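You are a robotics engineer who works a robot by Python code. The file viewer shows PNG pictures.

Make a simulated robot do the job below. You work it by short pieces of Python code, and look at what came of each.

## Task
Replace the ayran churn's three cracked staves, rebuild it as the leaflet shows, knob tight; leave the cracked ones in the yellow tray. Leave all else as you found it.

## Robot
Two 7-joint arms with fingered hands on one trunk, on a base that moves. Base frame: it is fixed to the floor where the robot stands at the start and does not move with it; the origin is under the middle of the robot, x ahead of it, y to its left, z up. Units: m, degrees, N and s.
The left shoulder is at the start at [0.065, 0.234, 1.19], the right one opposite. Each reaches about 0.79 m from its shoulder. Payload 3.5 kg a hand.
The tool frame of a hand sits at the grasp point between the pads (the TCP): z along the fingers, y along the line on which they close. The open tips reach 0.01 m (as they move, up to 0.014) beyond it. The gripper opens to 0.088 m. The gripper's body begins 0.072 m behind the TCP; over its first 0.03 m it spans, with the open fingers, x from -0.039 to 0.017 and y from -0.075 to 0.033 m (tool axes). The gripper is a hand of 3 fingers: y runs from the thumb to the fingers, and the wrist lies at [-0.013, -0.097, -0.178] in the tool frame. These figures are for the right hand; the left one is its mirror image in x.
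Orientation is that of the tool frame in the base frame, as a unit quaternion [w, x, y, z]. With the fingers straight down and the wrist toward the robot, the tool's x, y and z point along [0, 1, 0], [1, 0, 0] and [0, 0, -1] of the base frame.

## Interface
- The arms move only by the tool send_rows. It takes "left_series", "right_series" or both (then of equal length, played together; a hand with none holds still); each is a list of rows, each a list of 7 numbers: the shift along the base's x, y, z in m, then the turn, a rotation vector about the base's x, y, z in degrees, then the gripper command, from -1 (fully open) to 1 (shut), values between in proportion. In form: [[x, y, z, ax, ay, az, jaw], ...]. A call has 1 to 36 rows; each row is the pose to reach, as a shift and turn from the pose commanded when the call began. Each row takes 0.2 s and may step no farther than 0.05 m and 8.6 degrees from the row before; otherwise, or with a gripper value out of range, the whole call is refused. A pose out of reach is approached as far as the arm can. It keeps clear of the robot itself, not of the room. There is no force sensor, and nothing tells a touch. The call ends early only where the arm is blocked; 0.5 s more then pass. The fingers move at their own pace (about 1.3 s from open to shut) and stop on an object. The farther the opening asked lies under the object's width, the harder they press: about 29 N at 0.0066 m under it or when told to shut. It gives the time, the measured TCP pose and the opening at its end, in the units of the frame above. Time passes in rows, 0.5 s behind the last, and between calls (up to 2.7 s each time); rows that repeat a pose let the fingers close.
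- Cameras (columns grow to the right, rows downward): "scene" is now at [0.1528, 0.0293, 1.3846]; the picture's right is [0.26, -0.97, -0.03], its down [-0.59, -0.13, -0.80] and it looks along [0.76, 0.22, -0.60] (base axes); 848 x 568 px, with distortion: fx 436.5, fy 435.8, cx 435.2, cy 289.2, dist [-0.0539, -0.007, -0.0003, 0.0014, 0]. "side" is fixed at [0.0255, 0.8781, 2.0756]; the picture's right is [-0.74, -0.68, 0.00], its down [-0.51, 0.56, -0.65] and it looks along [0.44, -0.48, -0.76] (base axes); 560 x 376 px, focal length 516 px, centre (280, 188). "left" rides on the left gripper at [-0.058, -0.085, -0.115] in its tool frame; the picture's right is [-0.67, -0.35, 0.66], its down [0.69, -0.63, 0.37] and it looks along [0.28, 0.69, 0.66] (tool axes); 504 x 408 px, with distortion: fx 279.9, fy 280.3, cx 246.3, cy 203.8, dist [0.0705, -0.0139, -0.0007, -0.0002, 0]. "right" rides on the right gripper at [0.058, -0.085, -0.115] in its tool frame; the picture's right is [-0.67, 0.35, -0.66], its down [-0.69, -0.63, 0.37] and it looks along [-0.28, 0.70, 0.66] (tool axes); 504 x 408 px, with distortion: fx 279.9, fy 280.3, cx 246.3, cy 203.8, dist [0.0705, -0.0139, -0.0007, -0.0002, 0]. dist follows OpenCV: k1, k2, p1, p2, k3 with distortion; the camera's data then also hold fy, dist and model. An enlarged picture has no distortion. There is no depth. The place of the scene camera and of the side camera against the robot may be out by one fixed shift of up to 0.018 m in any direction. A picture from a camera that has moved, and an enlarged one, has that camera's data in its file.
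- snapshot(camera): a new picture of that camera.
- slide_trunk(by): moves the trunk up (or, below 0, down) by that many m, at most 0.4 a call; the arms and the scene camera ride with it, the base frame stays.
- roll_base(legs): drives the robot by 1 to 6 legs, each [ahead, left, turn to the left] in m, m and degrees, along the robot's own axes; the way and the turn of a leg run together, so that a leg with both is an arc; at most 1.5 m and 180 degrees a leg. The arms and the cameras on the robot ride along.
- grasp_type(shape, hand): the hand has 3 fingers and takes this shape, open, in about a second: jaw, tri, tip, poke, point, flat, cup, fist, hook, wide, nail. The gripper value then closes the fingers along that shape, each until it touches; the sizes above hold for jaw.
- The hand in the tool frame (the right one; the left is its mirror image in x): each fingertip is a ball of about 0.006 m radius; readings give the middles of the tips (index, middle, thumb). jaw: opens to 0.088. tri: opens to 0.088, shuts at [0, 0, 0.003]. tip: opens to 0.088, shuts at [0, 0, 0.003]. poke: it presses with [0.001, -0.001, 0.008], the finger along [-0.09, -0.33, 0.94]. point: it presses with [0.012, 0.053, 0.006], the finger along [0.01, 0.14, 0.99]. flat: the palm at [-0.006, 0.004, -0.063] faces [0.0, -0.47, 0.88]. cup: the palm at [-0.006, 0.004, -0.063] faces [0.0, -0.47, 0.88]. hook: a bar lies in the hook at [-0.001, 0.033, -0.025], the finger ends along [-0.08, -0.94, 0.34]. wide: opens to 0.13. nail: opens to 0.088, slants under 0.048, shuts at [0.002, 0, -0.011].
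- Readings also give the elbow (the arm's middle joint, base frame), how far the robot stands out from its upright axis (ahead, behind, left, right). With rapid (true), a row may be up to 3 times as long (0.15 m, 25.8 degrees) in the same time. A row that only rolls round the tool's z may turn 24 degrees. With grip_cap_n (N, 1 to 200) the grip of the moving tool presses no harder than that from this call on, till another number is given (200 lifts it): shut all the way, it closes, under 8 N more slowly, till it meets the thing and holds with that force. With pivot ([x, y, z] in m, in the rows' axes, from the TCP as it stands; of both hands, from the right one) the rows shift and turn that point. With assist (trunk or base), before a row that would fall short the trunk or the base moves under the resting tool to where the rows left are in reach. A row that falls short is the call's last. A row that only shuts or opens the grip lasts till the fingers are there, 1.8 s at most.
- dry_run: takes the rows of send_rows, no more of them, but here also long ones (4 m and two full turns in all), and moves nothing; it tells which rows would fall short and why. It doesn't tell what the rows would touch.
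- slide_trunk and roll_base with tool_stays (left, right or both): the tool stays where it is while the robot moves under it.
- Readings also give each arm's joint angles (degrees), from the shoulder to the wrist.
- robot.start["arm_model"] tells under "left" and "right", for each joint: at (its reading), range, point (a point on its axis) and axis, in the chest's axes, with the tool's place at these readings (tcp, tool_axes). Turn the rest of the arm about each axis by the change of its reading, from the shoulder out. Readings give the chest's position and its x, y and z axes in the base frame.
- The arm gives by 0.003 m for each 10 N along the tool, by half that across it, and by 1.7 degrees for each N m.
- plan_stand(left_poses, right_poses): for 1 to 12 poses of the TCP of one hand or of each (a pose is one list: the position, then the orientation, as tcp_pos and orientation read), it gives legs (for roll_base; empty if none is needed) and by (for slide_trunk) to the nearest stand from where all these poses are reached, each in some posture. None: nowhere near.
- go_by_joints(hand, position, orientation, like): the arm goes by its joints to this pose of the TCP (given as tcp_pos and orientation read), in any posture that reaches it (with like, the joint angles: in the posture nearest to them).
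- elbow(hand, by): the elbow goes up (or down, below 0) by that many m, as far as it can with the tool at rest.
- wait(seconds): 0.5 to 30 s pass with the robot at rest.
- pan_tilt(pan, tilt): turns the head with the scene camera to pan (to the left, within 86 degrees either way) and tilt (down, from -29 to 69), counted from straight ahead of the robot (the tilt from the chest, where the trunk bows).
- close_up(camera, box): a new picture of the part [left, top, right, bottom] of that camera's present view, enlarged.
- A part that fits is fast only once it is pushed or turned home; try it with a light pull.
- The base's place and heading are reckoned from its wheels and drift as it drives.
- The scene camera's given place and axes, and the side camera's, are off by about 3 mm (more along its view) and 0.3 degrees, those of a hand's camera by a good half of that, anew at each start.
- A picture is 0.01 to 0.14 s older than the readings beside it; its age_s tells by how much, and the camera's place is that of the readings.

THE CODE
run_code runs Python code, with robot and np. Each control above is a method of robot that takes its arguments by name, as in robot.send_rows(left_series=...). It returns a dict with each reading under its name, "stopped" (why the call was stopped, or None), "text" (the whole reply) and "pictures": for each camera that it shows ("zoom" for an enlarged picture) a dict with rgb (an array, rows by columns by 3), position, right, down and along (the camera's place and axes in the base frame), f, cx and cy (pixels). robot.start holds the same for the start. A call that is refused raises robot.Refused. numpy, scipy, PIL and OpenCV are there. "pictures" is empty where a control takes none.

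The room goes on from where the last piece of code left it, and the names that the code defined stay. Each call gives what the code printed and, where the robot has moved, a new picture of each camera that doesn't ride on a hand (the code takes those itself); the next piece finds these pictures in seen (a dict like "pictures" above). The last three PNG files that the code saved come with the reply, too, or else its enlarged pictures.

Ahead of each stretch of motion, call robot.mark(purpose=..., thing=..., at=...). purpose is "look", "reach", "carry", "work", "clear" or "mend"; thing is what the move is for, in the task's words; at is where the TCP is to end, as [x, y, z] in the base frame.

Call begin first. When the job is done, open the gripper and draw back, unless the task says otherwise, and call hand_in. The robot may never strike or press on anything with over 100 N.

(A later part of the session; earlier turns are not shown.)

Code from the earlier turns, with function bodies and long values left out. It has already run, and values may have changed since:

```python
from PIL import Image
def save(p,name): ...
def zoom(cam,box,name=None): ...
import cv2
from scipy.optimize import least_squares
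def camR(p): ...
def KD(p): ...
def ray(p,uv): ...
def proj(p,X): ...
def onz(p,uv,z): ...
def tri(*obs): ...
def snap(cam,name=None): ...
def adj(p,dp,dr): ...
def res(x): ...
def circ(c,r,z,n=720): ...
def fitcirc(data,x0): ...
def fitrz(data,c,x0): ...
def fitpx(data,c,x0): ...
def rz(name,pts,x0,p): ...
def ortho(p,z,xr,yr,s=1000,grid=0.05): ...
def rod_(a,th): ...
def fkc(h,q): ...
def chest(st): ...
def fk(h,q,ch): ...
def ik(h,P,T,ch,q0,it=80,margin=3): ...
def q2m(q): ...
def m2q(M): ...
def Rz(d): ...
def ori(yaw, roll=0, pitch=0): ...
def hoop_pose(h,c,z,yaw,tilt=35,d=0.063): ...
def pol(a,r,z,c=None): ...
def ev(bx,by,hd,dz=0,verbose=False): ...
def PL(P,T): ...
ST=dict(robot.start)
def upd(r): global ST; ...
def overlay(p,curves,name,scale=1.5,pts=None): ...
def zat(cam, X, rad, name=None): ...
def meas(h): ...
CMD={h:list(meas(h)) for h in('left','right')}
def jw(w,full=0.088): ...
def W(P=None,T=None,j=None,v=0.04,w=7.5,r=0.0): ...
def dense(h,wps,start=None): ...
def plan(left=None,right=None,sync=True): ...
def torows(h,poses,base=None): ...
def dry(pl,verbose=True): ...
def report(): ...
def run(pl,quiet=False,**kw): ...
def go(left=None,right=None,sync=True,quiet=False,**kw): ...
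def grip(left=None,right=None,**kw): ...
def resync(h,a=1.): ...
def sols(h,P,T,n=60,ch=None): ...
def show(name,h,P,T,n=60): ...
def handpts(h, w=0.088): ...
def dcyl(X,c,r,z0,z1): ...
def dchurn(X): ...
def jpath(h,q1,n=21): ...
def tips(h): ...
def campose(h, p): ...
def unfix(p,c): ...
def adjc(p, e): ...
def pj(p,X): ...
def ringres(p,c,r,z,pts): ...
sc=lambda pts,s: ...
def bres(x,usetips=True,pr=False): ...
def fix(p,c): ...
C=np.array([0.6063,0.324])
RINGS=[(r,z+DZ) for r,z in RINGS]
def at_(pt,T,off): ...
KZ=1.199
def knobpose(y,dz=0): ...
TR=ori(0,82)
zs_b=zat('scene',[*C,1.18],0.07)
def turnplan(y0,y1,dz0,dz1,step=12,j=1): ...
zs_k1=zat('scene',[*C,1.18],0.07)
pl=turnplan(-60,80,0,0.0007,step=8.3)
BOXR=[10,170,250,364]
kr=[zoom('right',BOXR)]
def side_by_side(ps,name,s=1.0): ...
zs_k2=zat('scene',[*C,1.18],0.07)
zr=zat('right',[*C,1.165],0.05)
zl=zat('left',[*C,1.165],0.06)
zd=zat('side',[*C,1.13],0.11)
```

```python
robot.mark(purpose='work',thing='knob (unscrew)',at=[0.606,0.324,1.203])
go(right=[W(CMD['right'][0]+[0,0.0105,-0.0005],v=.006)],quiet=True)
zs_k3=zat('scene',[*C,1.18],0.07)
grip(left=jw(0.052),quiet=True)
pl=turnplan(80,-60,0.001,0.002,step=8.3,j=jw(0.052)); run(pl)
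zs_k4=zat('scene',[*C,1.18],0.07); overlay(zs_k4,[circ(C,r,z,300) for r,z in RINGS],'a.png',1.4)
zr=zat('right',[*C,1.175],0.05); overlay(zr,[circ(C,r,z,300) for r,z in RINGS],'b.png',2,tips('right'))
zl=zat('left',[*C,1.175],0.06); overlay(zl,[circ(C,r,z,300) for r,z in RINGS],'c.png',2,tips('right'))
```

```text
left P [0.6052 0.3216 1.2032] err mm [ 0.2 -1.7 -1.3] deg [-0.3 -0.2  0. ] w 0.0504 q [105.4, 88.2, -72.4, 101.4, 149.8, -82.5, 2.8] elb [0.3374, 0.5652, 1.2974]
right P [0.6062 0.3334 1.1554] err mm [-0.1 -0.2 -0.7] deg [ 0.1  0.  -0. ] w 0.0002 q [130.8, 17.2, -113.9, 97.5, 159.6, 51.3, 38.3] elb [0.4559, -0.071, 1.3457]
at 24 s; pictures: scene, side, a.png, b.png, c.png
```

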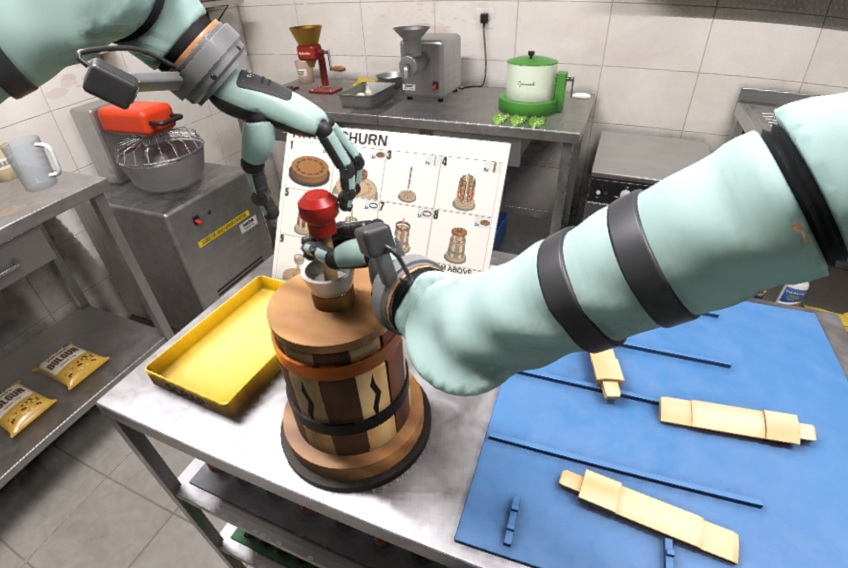

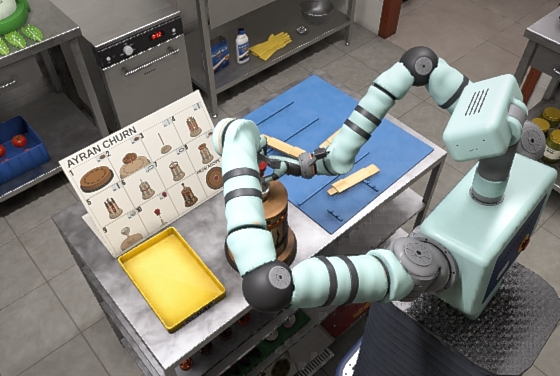

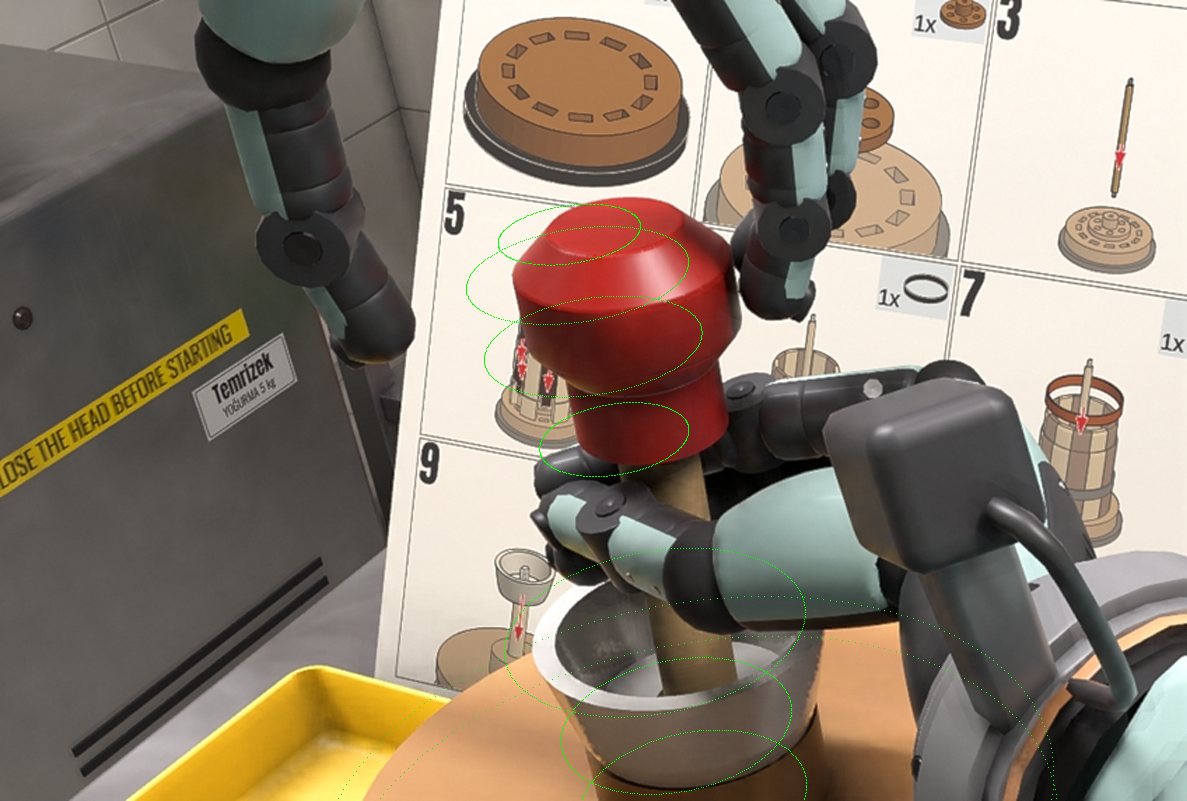

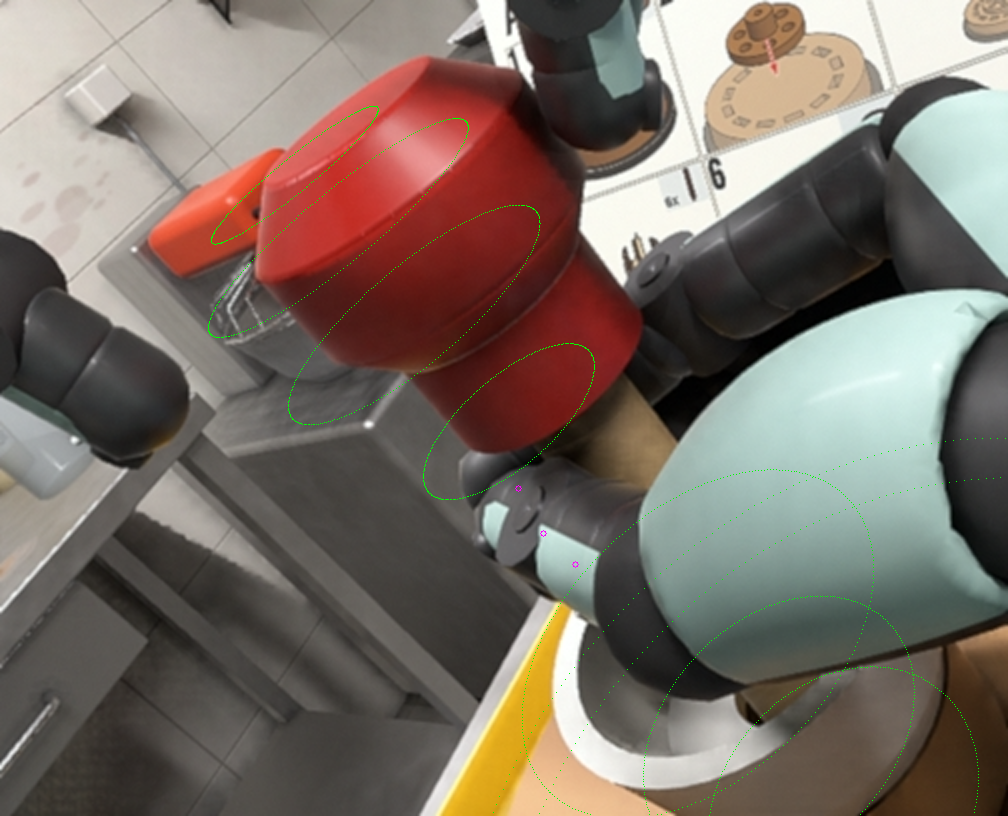

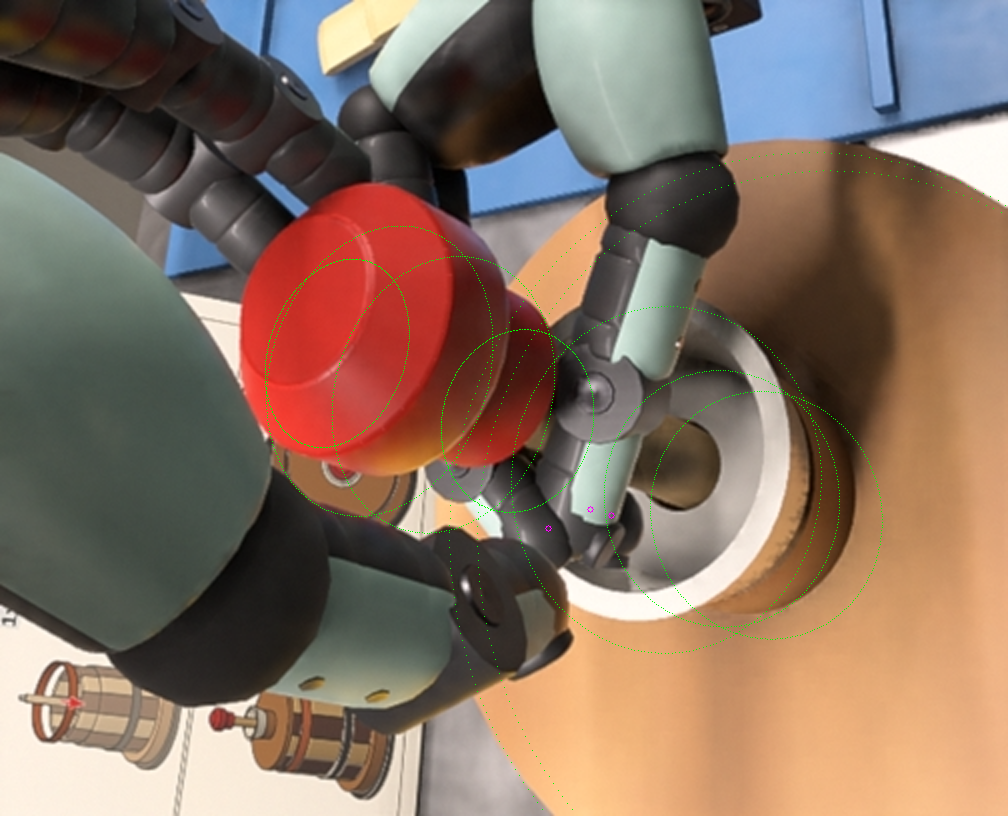

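```python
def fitring3(data,r,X0,axis=None):
    # centre of a level ring of known radius from edge points in several pictures
    def f(x):
        return np.concatenate([ringres(p,x[:2],r,x[2],pts)*np.linalg.norm(p['position']-X0)/p['f']*1000 for p,pts in data])
    s=least_squares(f,X0,loss='soft_l1',x_scale=.001); return s.x,np.round(s.fun,1)
print('top',tri((zs_k4,sc([(616,225)],1.4)[0]),(zl,sc([(309,300)],2)[0]),(zr,sc([(347,121)],2)[0])))
print('neck',fitring3([(zs_k4,sc([(582,450),(605,462),(645,464),(695,454),(726,428)],1.4)),(zr,sc([(470,450),(500,452),(545,440),(600,398),(640,340)],2)),(zl,sc([(553,380),(540,430),(500,460)],2))],0.0124,np.r_[C,1.176]))
print('cup',fitring3([(zs_k4,sc([(533,650),(560,692),(620,710),(700,708),(780,680),(560,603)],1.4)),(zr,sc([(553,690),(570,760),(640,789),(720,770),(570,630)],2)),(zl,sc([(560,590),(640,620),(720,598),(775,530),(790,440),(760,345),(700,300)],2))],0.0269,np.r_[C,1.134]))
```

```text
top (array([0.6101, 0.3171, 1.2135]), [0.0004, 0.0001, 0.0005])
neck (array([0.6102, 0.3178, 1.1751]), array([-1.1, -0.6, -0.1, -0.3, -0. , -0.4,  0.6,  0.1,  0.1, -0.3,  1. ,  0.1,  0.3]))
cup (array([0.6095, 0.3198, 1.1337]), array([-0.6, -0.7, -0.3, -0.4, -0.5,  0.5, -0.5, -1. ,  0.3,  1.6,  0.1,  0.5,  0.4, -0. ,  0.4,  0.8,  0. ,  0.2]))
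at 24 s; pictures: none, as the robot has not moved
```

```python
robot.mark(purpose='mend',thing='churn rod (grip it again)',at=[0.606,0.321,1.156])
KOFF=np.array([0.003,0,0.003]); KC=C.copy()
def knobpose(y,dz=0,c=None):
    T=ori(y); return at_(np.r_[KC if c is None else c,KZ+dz],T,KOFF),T
PRod=at_(np.r_[C,1.1555],TR,[-0.001,0,0.003])
grip(right=jw(0.036),quiet=True)
go(left=[W(*knobpose(-60,0.002,[0.6101,0.3173]),v=.005)],right=[W(PRod,TR,v=.007)],quiet=True)
grip(left=1); print(ST['left_fingertips'])
go(left=[W(*knobpose(-60,0.002,C+[-0.0003,0.0005]),v=.004)]); print(ST['left_fingertips'],ST['right_fingertips'])
zs_k5=zat('scene',[*C,1.17],0.07); overlay(zs_k5,[circ(C,r,z,300) for r,z in RINGS],'a.png',1.4,tips('right'))
zr=zat('right',[*C,1.165],0.05); overlay(zr,[circ(C,r,z,300) for r,z in RINGS],'b.png',2,tips('right'))
zl=zat('left',[*C,1.165],0.05); overlay(zl,[circ(C,r,z,300) for r,z in RINGS],'c.png',2,tips('right'))
```

```text
left P [0.6074 0.314  1.2028] err mm [-0.1 -1.8 -1.2] deg [-0.2 -0.1  0.3] w 0.0292 q [108.5, 87.4, -75.7, 101.4, 149.6, -81.1, 3.0] elb [0.3407, 0.5601, 1.307]
right P [0.6055 0.3212 1.1571] err mm [-0.8  0.   0.2] deg [ 0.1 -0.1  0. ] w 0.0343 q [130.8, 19.6, -114.1, 100.0, 158.5, 51.7, 38.1] elb [0.4547, -0.0806, 1.3459]
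[[-0.0049, 0.014, 0.0042], [0.0086, 0.0176, 0.0027], [-0.0006, -0.0286, 0.0018]]
left P [0.6034 0.3198 1.204 ] err mm [-0.  -3.2  0. ] deg [-0.3 -0.1  0.3] w 0.0234 q [108.2, 88.6, -75.5, 101.8, 150.2, -81.5, 2.4] elb [0.3319, 0.5648, 1.3024]
right P [0.6055 0.321  1.1572] err mm [-0.8 -0.2  0.3] deg [ 0.1 -0.1  0. ] w 0.0343 q [130.8, 19.5, -114.1, 100.0, 158.5, 51.7, 38.1] elb [0.4547, -0.0806, 1.3459]
[[-0.0062, 0.0116, 0.0023], [0.0089, 0.0158, 0.0029], [0.0007, -0.0247, 0.002]] [[0.0051, 0.0233, 0.004], [-0.0087, 0.0228, 0.0034], [0.0002, -0.0239, 0.0019]]
at 29 s; pictures: scene, side, a.png, b.png, c.png
```

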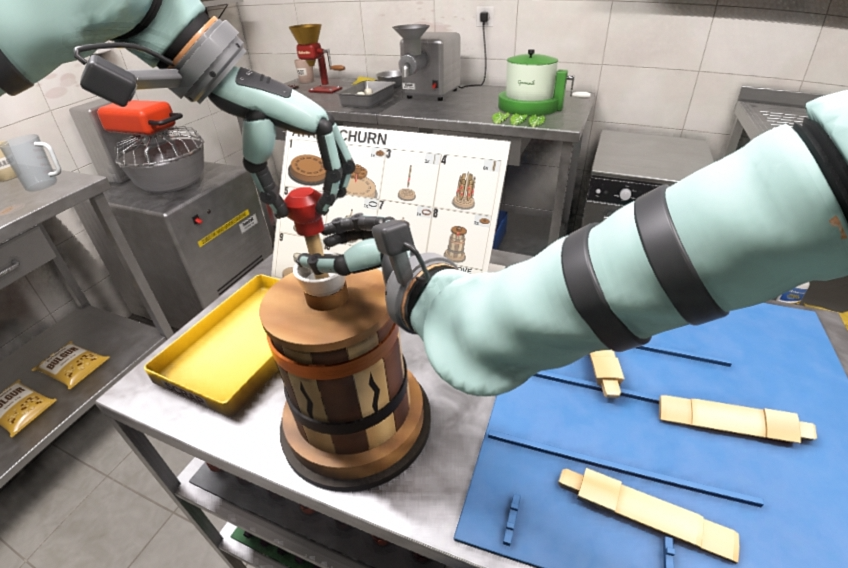

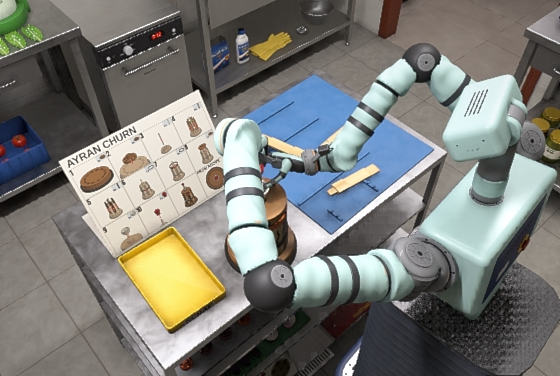

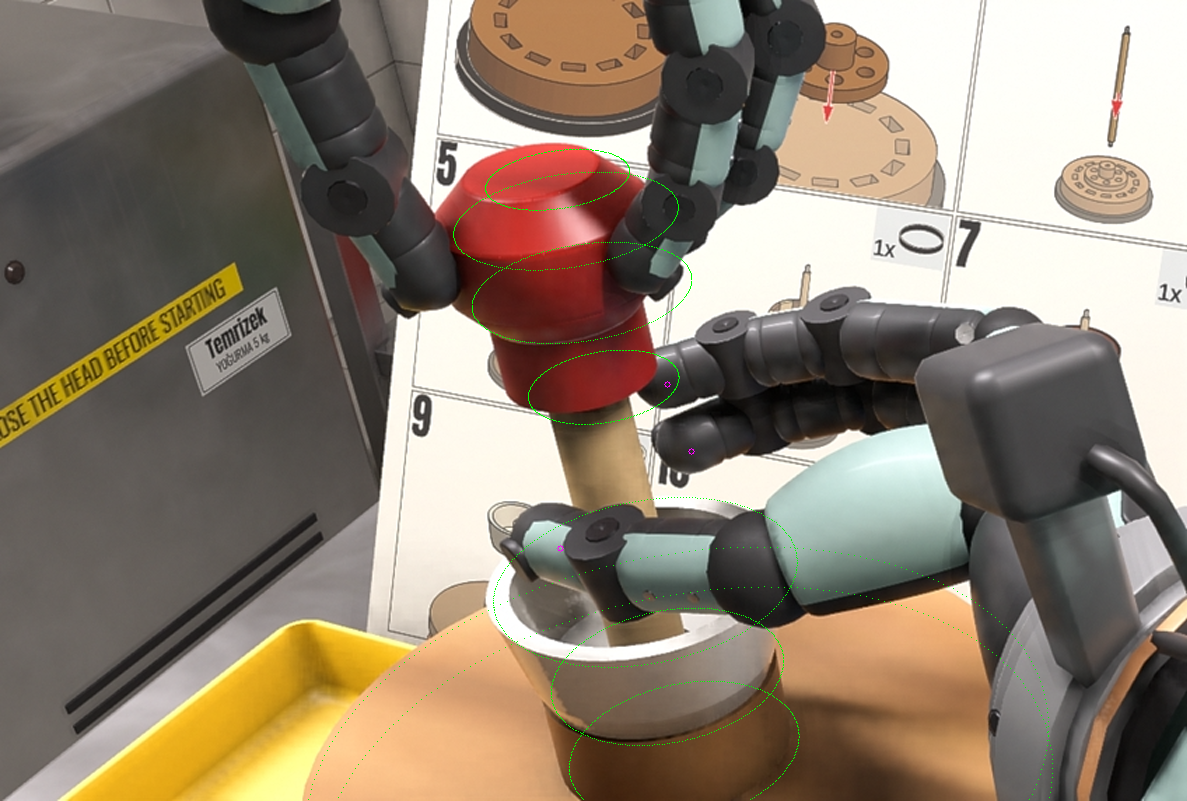

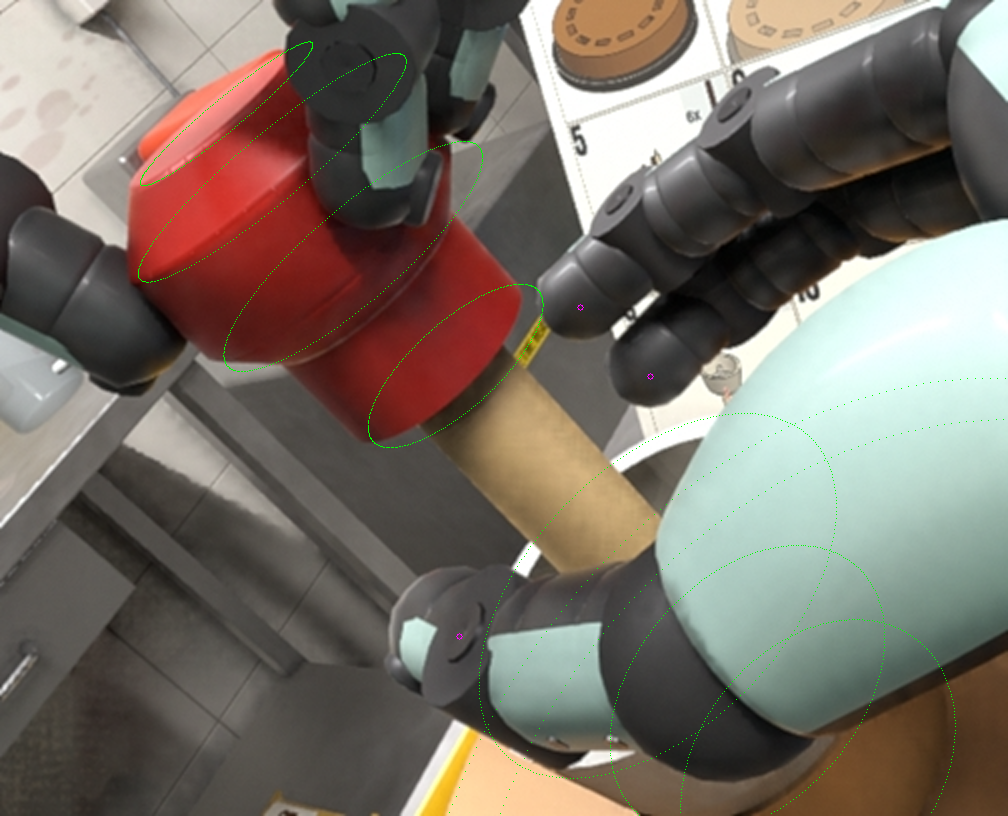

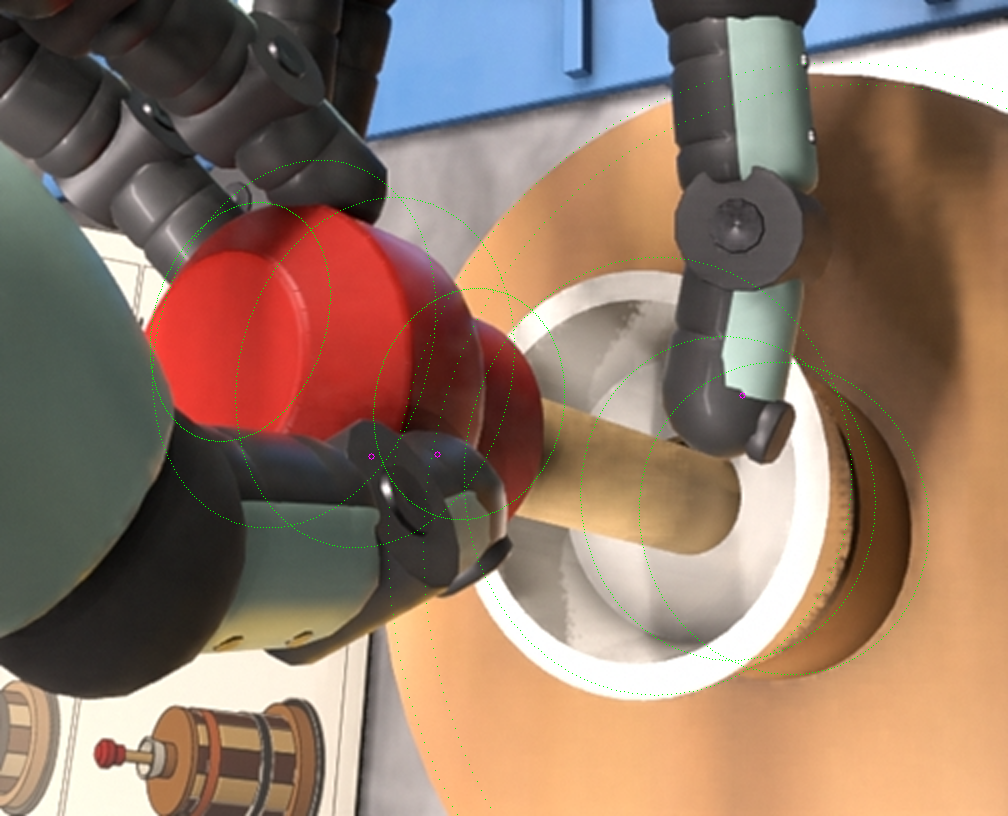

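```python
def fitrod(data,z0=1.155,r0=None):
    def f(x):
        p0=np.array([x[0],x[1],z0]); a=np.array([x[2],x[3],1.]); a/=np.linalg.norm(a); o=[]
        for p,pts in data:
            for uv in pts:
                c,d=ray(p,uv); n=np.cross(d,a); n/=np.linalg.norm(n); o.append((abs((c-p0)@n)-x[4])*1000)
        return np.r_[o,x[2]*30,x[3]*30]
    s=least_squares(f,[*C,0,0,0.0075],x_scale=.001); return s.x,np.round(s.fun,1)
rodx,e=fitrod([(zr,sc([(432,442),(490,503),(553,568),(510,358),(590,440),(655,508)],2)),(zl,sc([(545,402),(660,436),(520,517),(680,552)],2)),(zs_k5,sc([(553,420),(575,500),(631,404),(654,505),(609,640),(683,625)],1.4))]); print(rodx,e)
P,T=meas('right'); print('rod in right frame',(np.r_[rodx[:2],1.1555]-P)@T)
def centre3(h):
    t=np.array(ST[h+'_fingertips'])[:,:2]; A=2*(t[1:]-t[0]); b=(t[1:]**2).sum(1)-(t[0]**2).sum(); c=np.linalg.solve(A,b); return c,np.linalg.norm(t[0]-c)
print(centre3('left')); P,T=meas('left')
kn,e=fitring3([(zs_k5,sc([(512,400),(540,411),(580,412),(630,396),(657,366)],1.4)),(zr,sc([(368,440),(400,436),(445,408),(490,365),(521,303)],2)),(zl,sc([(515,345),(543,410),(535,470),(512,515)],2))],0.0124,np.r_[C,1.176]); print(kn,e,(kn-P)@T)
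```

```text
[0.6072 0.3274 0.0052 0.0207 0.0068] [-0.1 -0.  -0.  -0.1  0.4  0.8 -0.3  0.3  0.  -0.4  0.2 -0.1 -0.4 -0.5  0.3 -0.3  0.2  0.6]
rod in right frame [-0.0008  0.0017  0.0066]
(array([ 0.0065, -0.0048]), np.float64(0.020733036794584648))
[0.608  0.3281 1.1746] [-0.9 -0.1  0.2  0.6  0.4 -0.4 -0.5 -0.4 -0.3 -0.1 -0.3  0.4  0.9  0.9] [ 0.0082 -0.005   0.0293]
at 29 s; pictures: none, as the robot has not moved
```

```python
go(left=[W(CMD['left'][0]+[-0.0014,-0.004,0],v=.004)],quiet=True)
grip(right=1); print(ST['right_fingertips'])
grip(left=jw(0.047))
resync('left',0.8)
zs_k6=zat('scene',[*C,1.17],0.07); overlay(zs_k6,[circ(C,r,z,300) for r,z in RINGS],'a.png',1.4,tips('right'))
zr=zat('right',[*C,1.165],0.05); overlay(zr,[circ(C,r,z,300) for r,z in RINGS],'b.png',2,tips('right'))
zl=zat('left',[*C,1.165],0.05); overlay(zl,[circ(C,r,z,300) for r,z in RINGS],'c.png',2,tips('right'))
print(ST['right_fingertips'])
```

```text
left P [0.6016 0.3172 1.2041] err mm [-0.4 -1.8  0.1] deg [-0.2 -0.1  0.3] w 0.0 q [108.3, 88.5, -75.4, 102.4, 149.8, -81.2, 3.1] elb [0.3357, 0.5649, 1.3066]
right P [0.6056 0.3209 1.1572] err mm [-0.7 -0.3  0.3] deg [ 0.1 -0.1  0. ] w 0.0 q [130.8, 19.5, -114.1, 100.0, 158.5, 51.7, 38.1] elb [0.4547, -0.0806, 1.3459]
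[[0.0051, 0.0024, 0.0031], [-0.0081, 0.0008, 0.0031], [-0.0004, -0.0031, 0.0016]]
left P [0.6016 0.3174 1.204 ] err mm [-0.4 -1.6  0. ] deg [-0.2 -0.1  0.3] w 0.0466 q [108.3, 88.5, -75.4, 102.4, 149.8, -81.2, 3.1] elb [0.3346, 0.5634, 1.3024]
right P [0.6055 0.3208 1.1572] err mm [-0.8 -0.4  0.3] deg [ 0.1 -0.1  0. ] w 0.0 q [130.8, 19.6, -114.1, 100.0, 158.5, 51.7, 38.1] elb [0.4547, -0.0806, 1.3459]
[[0.0055, -0.0007, 0.0011], [-0.0089, -0.0008, 0.002], [-0.001, 0.0007, 0.0002]]
at 33 s; pictures: scene, side, a.png, b.png, c.png
```

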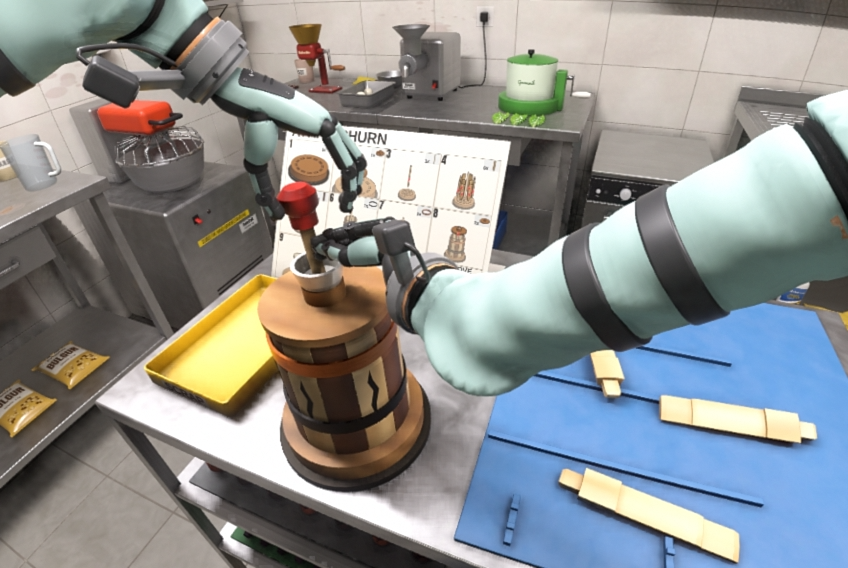

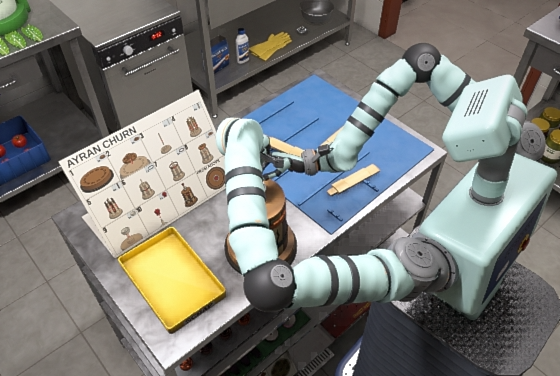

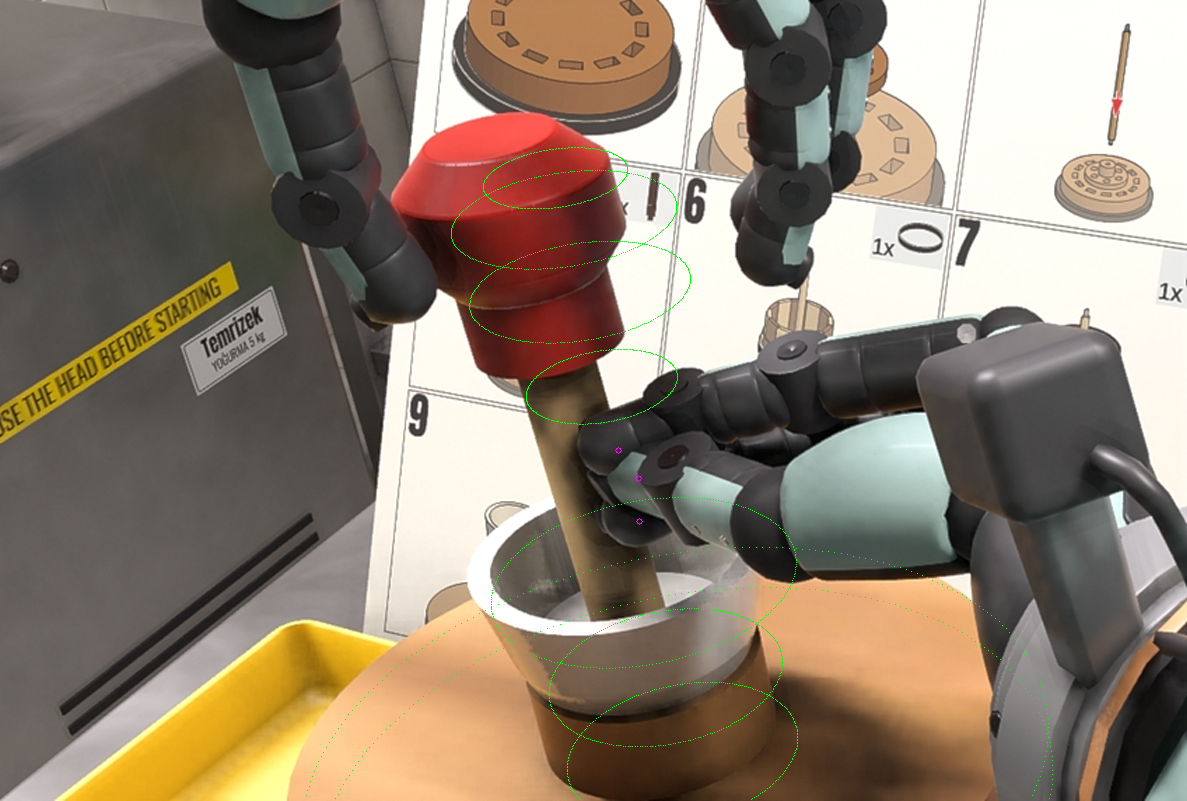

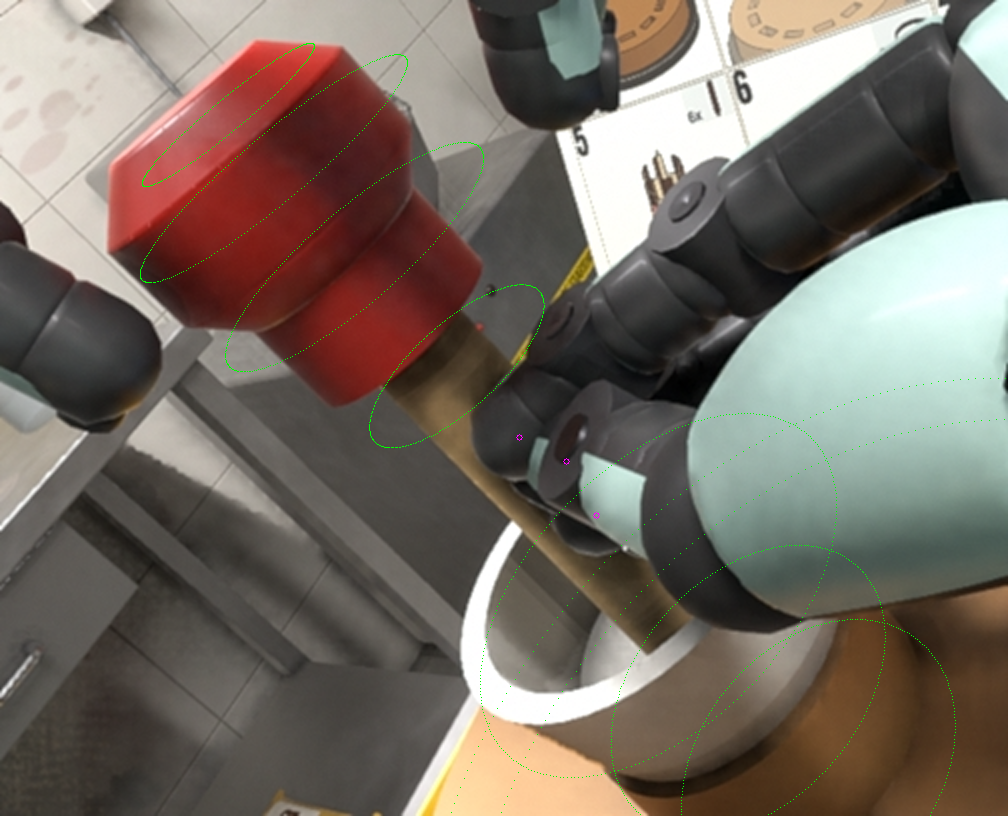

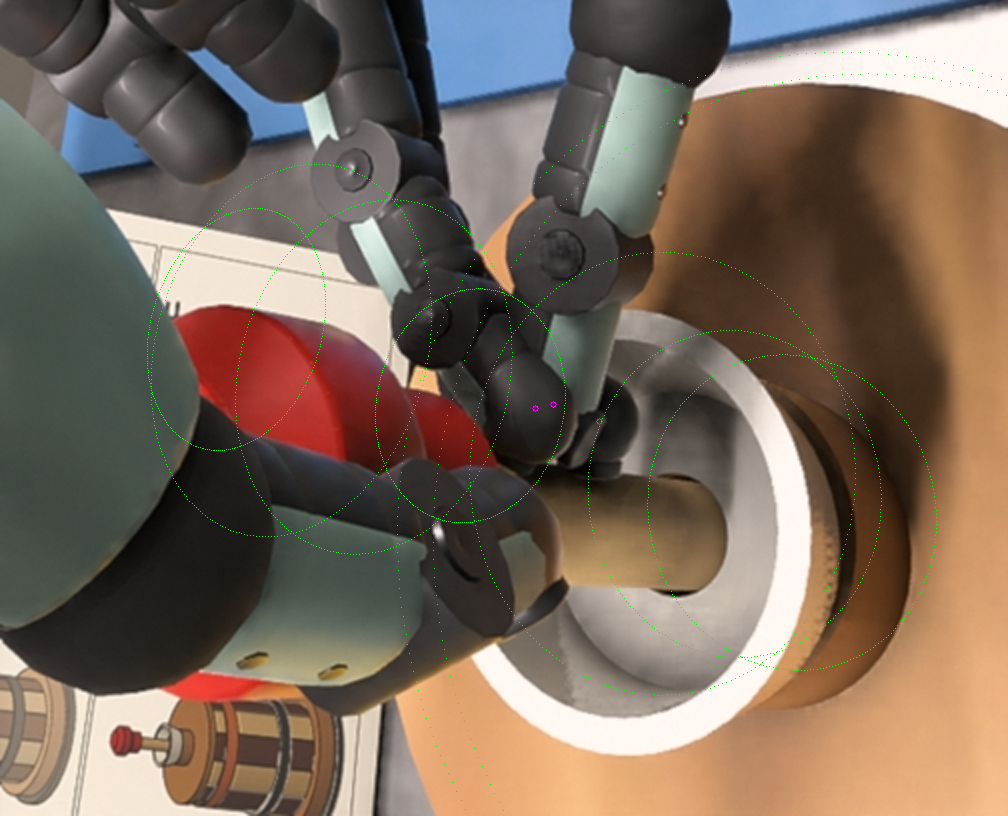

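```python
robot.mark(purpose='mend',thing='churn rod (let it stand up again)',at=[0.606,0.321,1.156])
grip(left=jw(0.062),right=jw(0.036))
zs_k6=zat('scene',[*C,1.15],0.08); overlay(zs_k6,[circ(C,r,z,300) for r,z in RINGS],'a.png',1.4,tips('right'))
zr=zat('right',[*C,1.165],0.05); overlay(zr,[circ(C,r,z,300) for r,z in RINGS],'b.png',2,tips('right'))
zl=zat('left',[*C,1.165],0.05); overlay(zl,[circ(C,r,z,300) for r,z in RINGS],'c.png',2,tips('right'))
```

```text
left P [0.6015 0.3173 1.2041] err mm [-0.2 -0.4  0.1] deg [-0.  -0.   0.1] w 0.062 q [108.3, 88.5, -75.4, 102.5, 149.8, -81.2, 3.1] elb [0.3323, 0.5658, 1.3042]
right P [0.6054 0.3211 1.1572] err mm [-0.9 -0.1  0.3] deg [ 0.1 -0.1  0. ] w 0.0364 q [130.8, 19.6, -114.1, 100.0, 158.5, 51.7, 38.1] elb [0.4547, -0.0806, 1.3459]
at 35 s; pictures: scene, side, a.png, b.png, c.png
```

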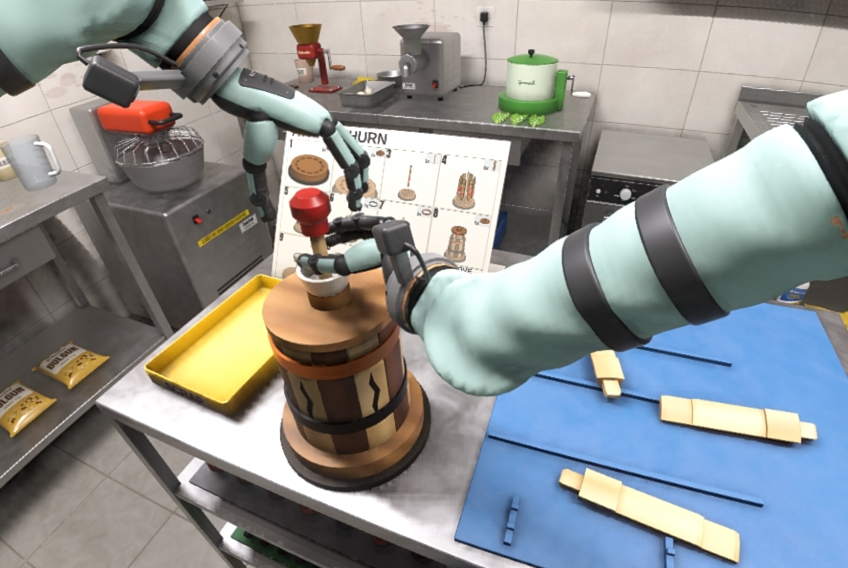

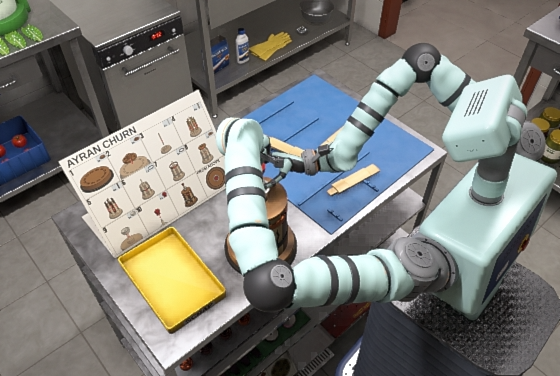

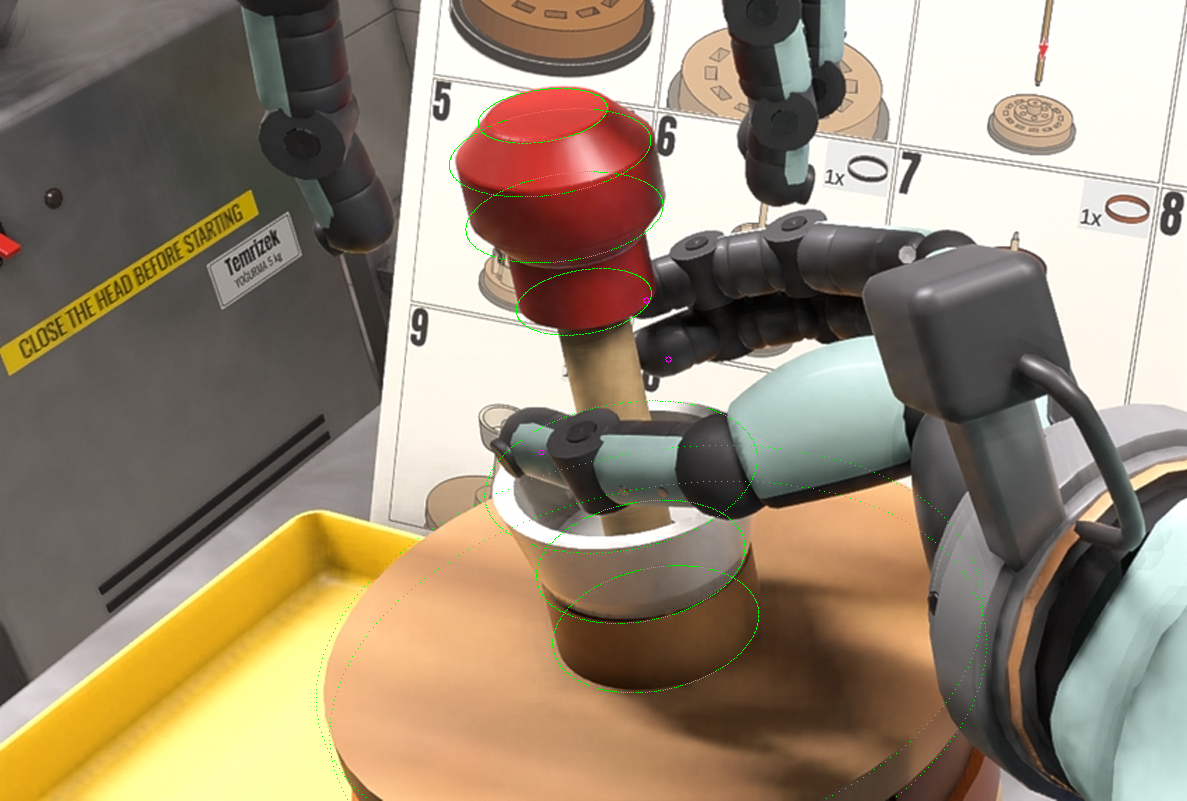

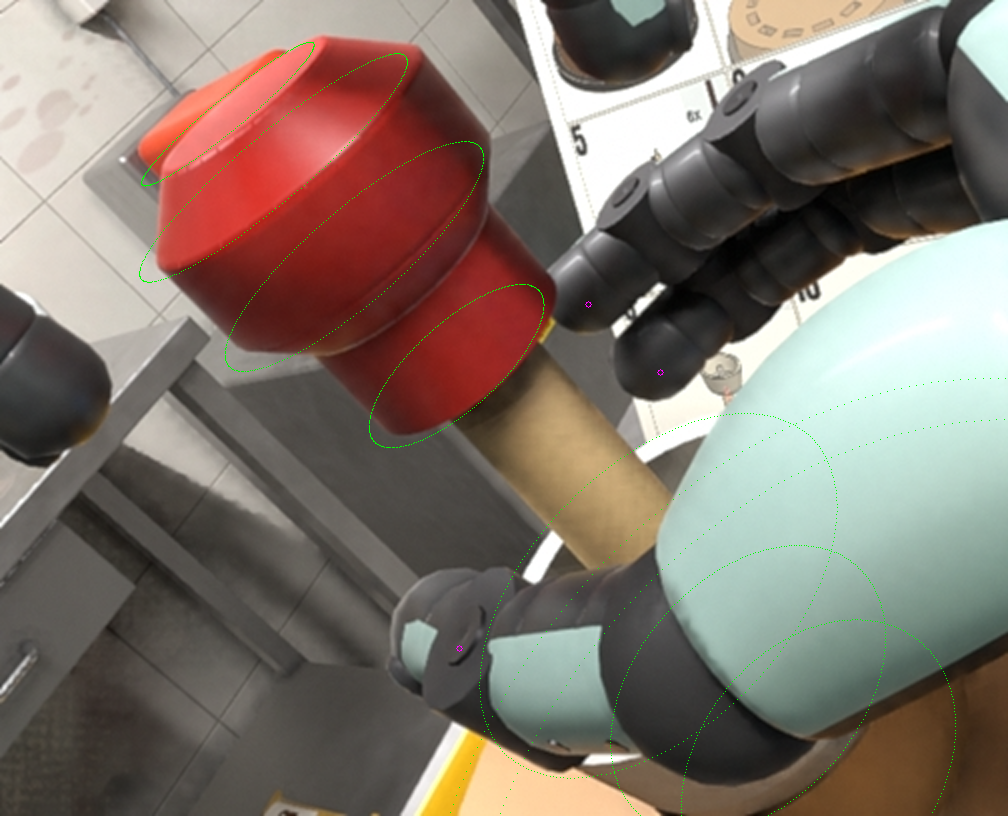

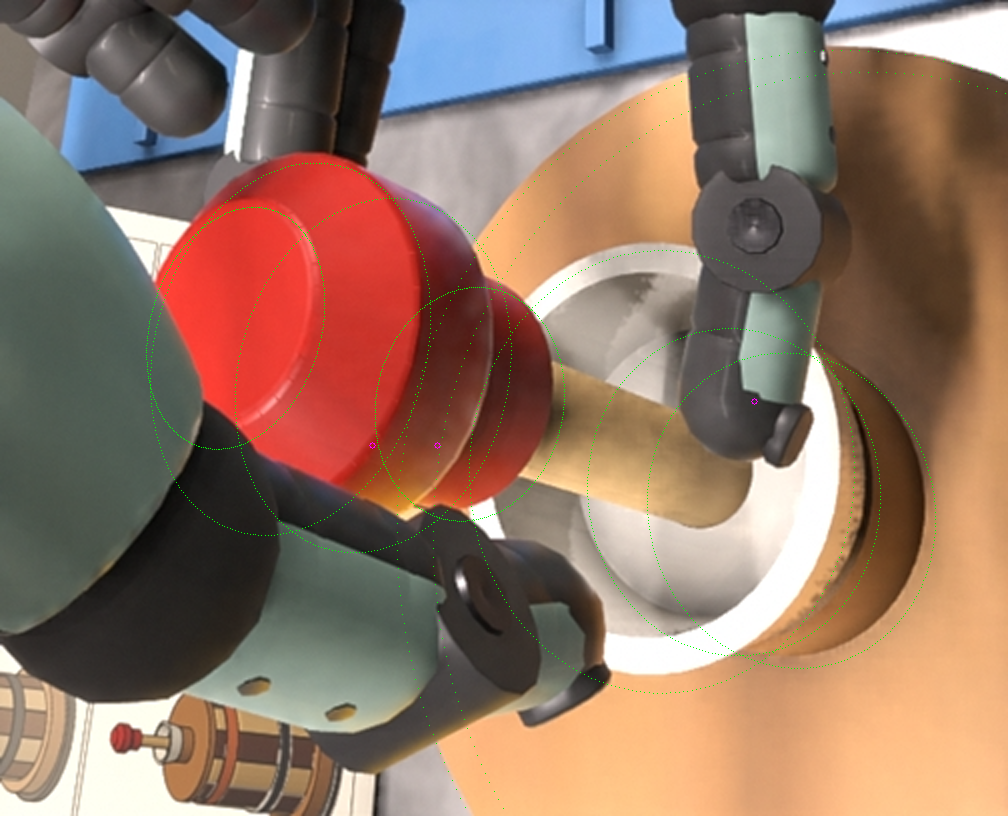

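```python
rodx,e=fitrod([(zr,sc([(455,425),(520,495),(590,568),(542,345),(610,425),(668,494)],2)),(zl,sc([(555,364),(675,406),(527,477),(690,526)],2)),(zs_k6,sc([(560,335),(579,408),(632,322),(650,408),(604,530),(673,512)],1.4))]); print(rodx,e)
kn,e=fitring3([(zs_k6,sc([(525,318),(550,328),(590,329),(630,316),(654,290)],1.4)),(zr,sc([(385,428),(412,434),(460,418),(520,368),(554,312)],2)),(zl,sc([(525,298),(553,380),(540,445),(505,490),(470,504)],2))],0.0124,np.r_[C,1.176]); print('neck',kn,e)
kb,e=fitring3([(zs_k6,sc([(457,162),(480,188),(530,196),(590,184),(640,158)],1.4)),(zr,sc([(160,268),(200,258),(280,212),(360,142),(415,70)],2)),(zl,sc([(380,195),(418,290),(405,385),(370,450),(335,480)],2))],0.018,np.r_[C,1.205]); print('band',kb,e)
# tool poses as the pictures' own readings give them
CAMT={'left':np.array([-0.058,-0.085,-0.115]),'right':np.array([0.058,-0.085,-0.115])}
for h,X in(('left',np.r_[kb[:2],1.2]),('right',np.r_[rodx[:2],1.1555])):
    P,T=meas(h); print(h,'in tool',(X-P)@T,'cmd',(X-CMD[h][0])@CMD[h][1]); p=snap(h); print('   cam',(p['position']-P)@T-CAMT[h])
print(ST['right_fingertips'],ST['left_fingertips'])
```

```text
[ 0.6077  0.323   0.006  -0.0008  0.0069] [-0.2 -0.3 -0.5  0.2  0.2  0.1  0.   0.4 -0.3  0.1  0.5  0.  -0.4 -0.3  0.5  0.1  0.2 -0. ]
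neck [0.6071 0.3228 1.1744] [-0.6  0.3  0.4  0.7  0.5  0.3  0.3 -0.3 -0.5 -0.6 -0.5  0.1  0.  -0.1  0.1]
band [0.608  0.3231 1.2054] [-0.3 -0.4 -0.4  0.4  1.1  0.1  0.  -0.5 -0.4  0.   0.  -0.2 -0.   0.3  1. ]
left in tool [ 0.0085 -0.0017  0.0041] cmd [ 0.0082 -0.0015  0.004 ]
   cam [-0.0011  0.0002  0.0009]
right in tool [-0.0014  0.0023  0.0022] cmd [-0.0011  0.0014  0.0021]
   cam [ 0.0001  0.0013 -0.0004]
[[0.0048, 0.0238, 0.0029], [-0.0094, 0.024, 0.0026], [-0.0007, -0.0246, 0.0025]] [[-0.0056, 0.0368, 0.0041], [0.0094, 0.0367, 0.0025], [0.0, -0.0373, 0.0026]]
at 35 s; pictures: none, as the robot has not moved
```

```python
robot.mark(purpose='work',thing='knob (unscrew)',at=[0.607,0.323,1.203])
KC=np.array([0.6081,0.3232]); KOFF=np.array([0.0015,0,0.003])
go(left=[W(*knobpose(-60,0.001),jw(0.046),v=.005)],right=[W(CMD['right'][0]+[0.0017,-0.0002,0],j=jw(0.026),v=.005)],quiet=True)
BOXR=[120,230,250,335]
grip(left=1,right=1); print(ST['left_fingertips'],centre3('left'),ST['right_fingertips'])
kr=[zoom('right',BOXR)]
run(turnplan(-60,-15,-0.001,-0.001,step=7.5)); print(ST['left_fingertips'],centre3('left'),ST['right_fingertips'])
kr.append(zoom('right',BOXR)); side_by_side(kr,'a.png',1.3)
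zs_k7=zat('scene',[*C,1.17],0.06); overlay(zs_k7,[circ(C,r,z,300) for r,z in RINGS],'b.png',1.4,tips('right'))
```

```text
left P [0.6077 0.3214 1.203 ] err mm [ 0.9 -1.   0. ] deg [ 0.4 -0.5 -0.2] w 0.0289 q [107.9, 88.0, -75.4, 101.0, 149.9, -82.0, 1.6] elb [0.3369, 0.5648, 1.3024]
right P [0.6081 0.3217 1.1571] err mm [0.1 0.7 0.2] deg [ 0.1 -0.1  0. ] w 0.0083 q [130.6, 19.5, -114.1, 99.8, 158.4, 51.5, 38.1] elb [0.4593, -0.0824, 1.3447]
[[-0.0049, 0.0201, 0.0032], [0.0089, 0.0187, 0.0031], [-0.0006, -0.0222, 0.0022]] (array([-0.    , -0.0008]), np.float64(0.02143193929406181)) [[0.005, 0.0097, 0.0031], [-0.0087, 0.0093, 0.0024], [0.0001, -0.0099, 0.0025]]
left P [0.6073 0.3212 1.2027] err mm [-0.4 -0.6  1.7] deg [ 0.2 -0.1 -0.1] w 0.0234 q [117.8, 89.7, -81.9, 115.1, 121.3, -82.9, 62.9] elb [0.3228, 0.5587, 1.3214]
right P [0.6087 0.3213 1.1573] err mm [0.7 0.3 0.4] deg [ 0.1 -0.1  0. ] w 0.0082 q [130.5, 19.5, -114.1, 99.5, 158.4, 51.3, 38.2] elb [0.4593, -0.0824, 1.3447]
[[-0.0067, 0.0191, 0.0031], [0.0086, 0.0189, 0.004], [-0.0002, -0.0205, 0.0024]] (array([ 0.0007, -0.    ]), np.float64(0.0205012407992129)) [[0.005, 0.0097, 0.0031], [-0.0077, 0.0098, 0.003], [0.0001, -0.0099, 0.0025]]
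at 39 s; pictures: scene, side, a.png, b.png
```

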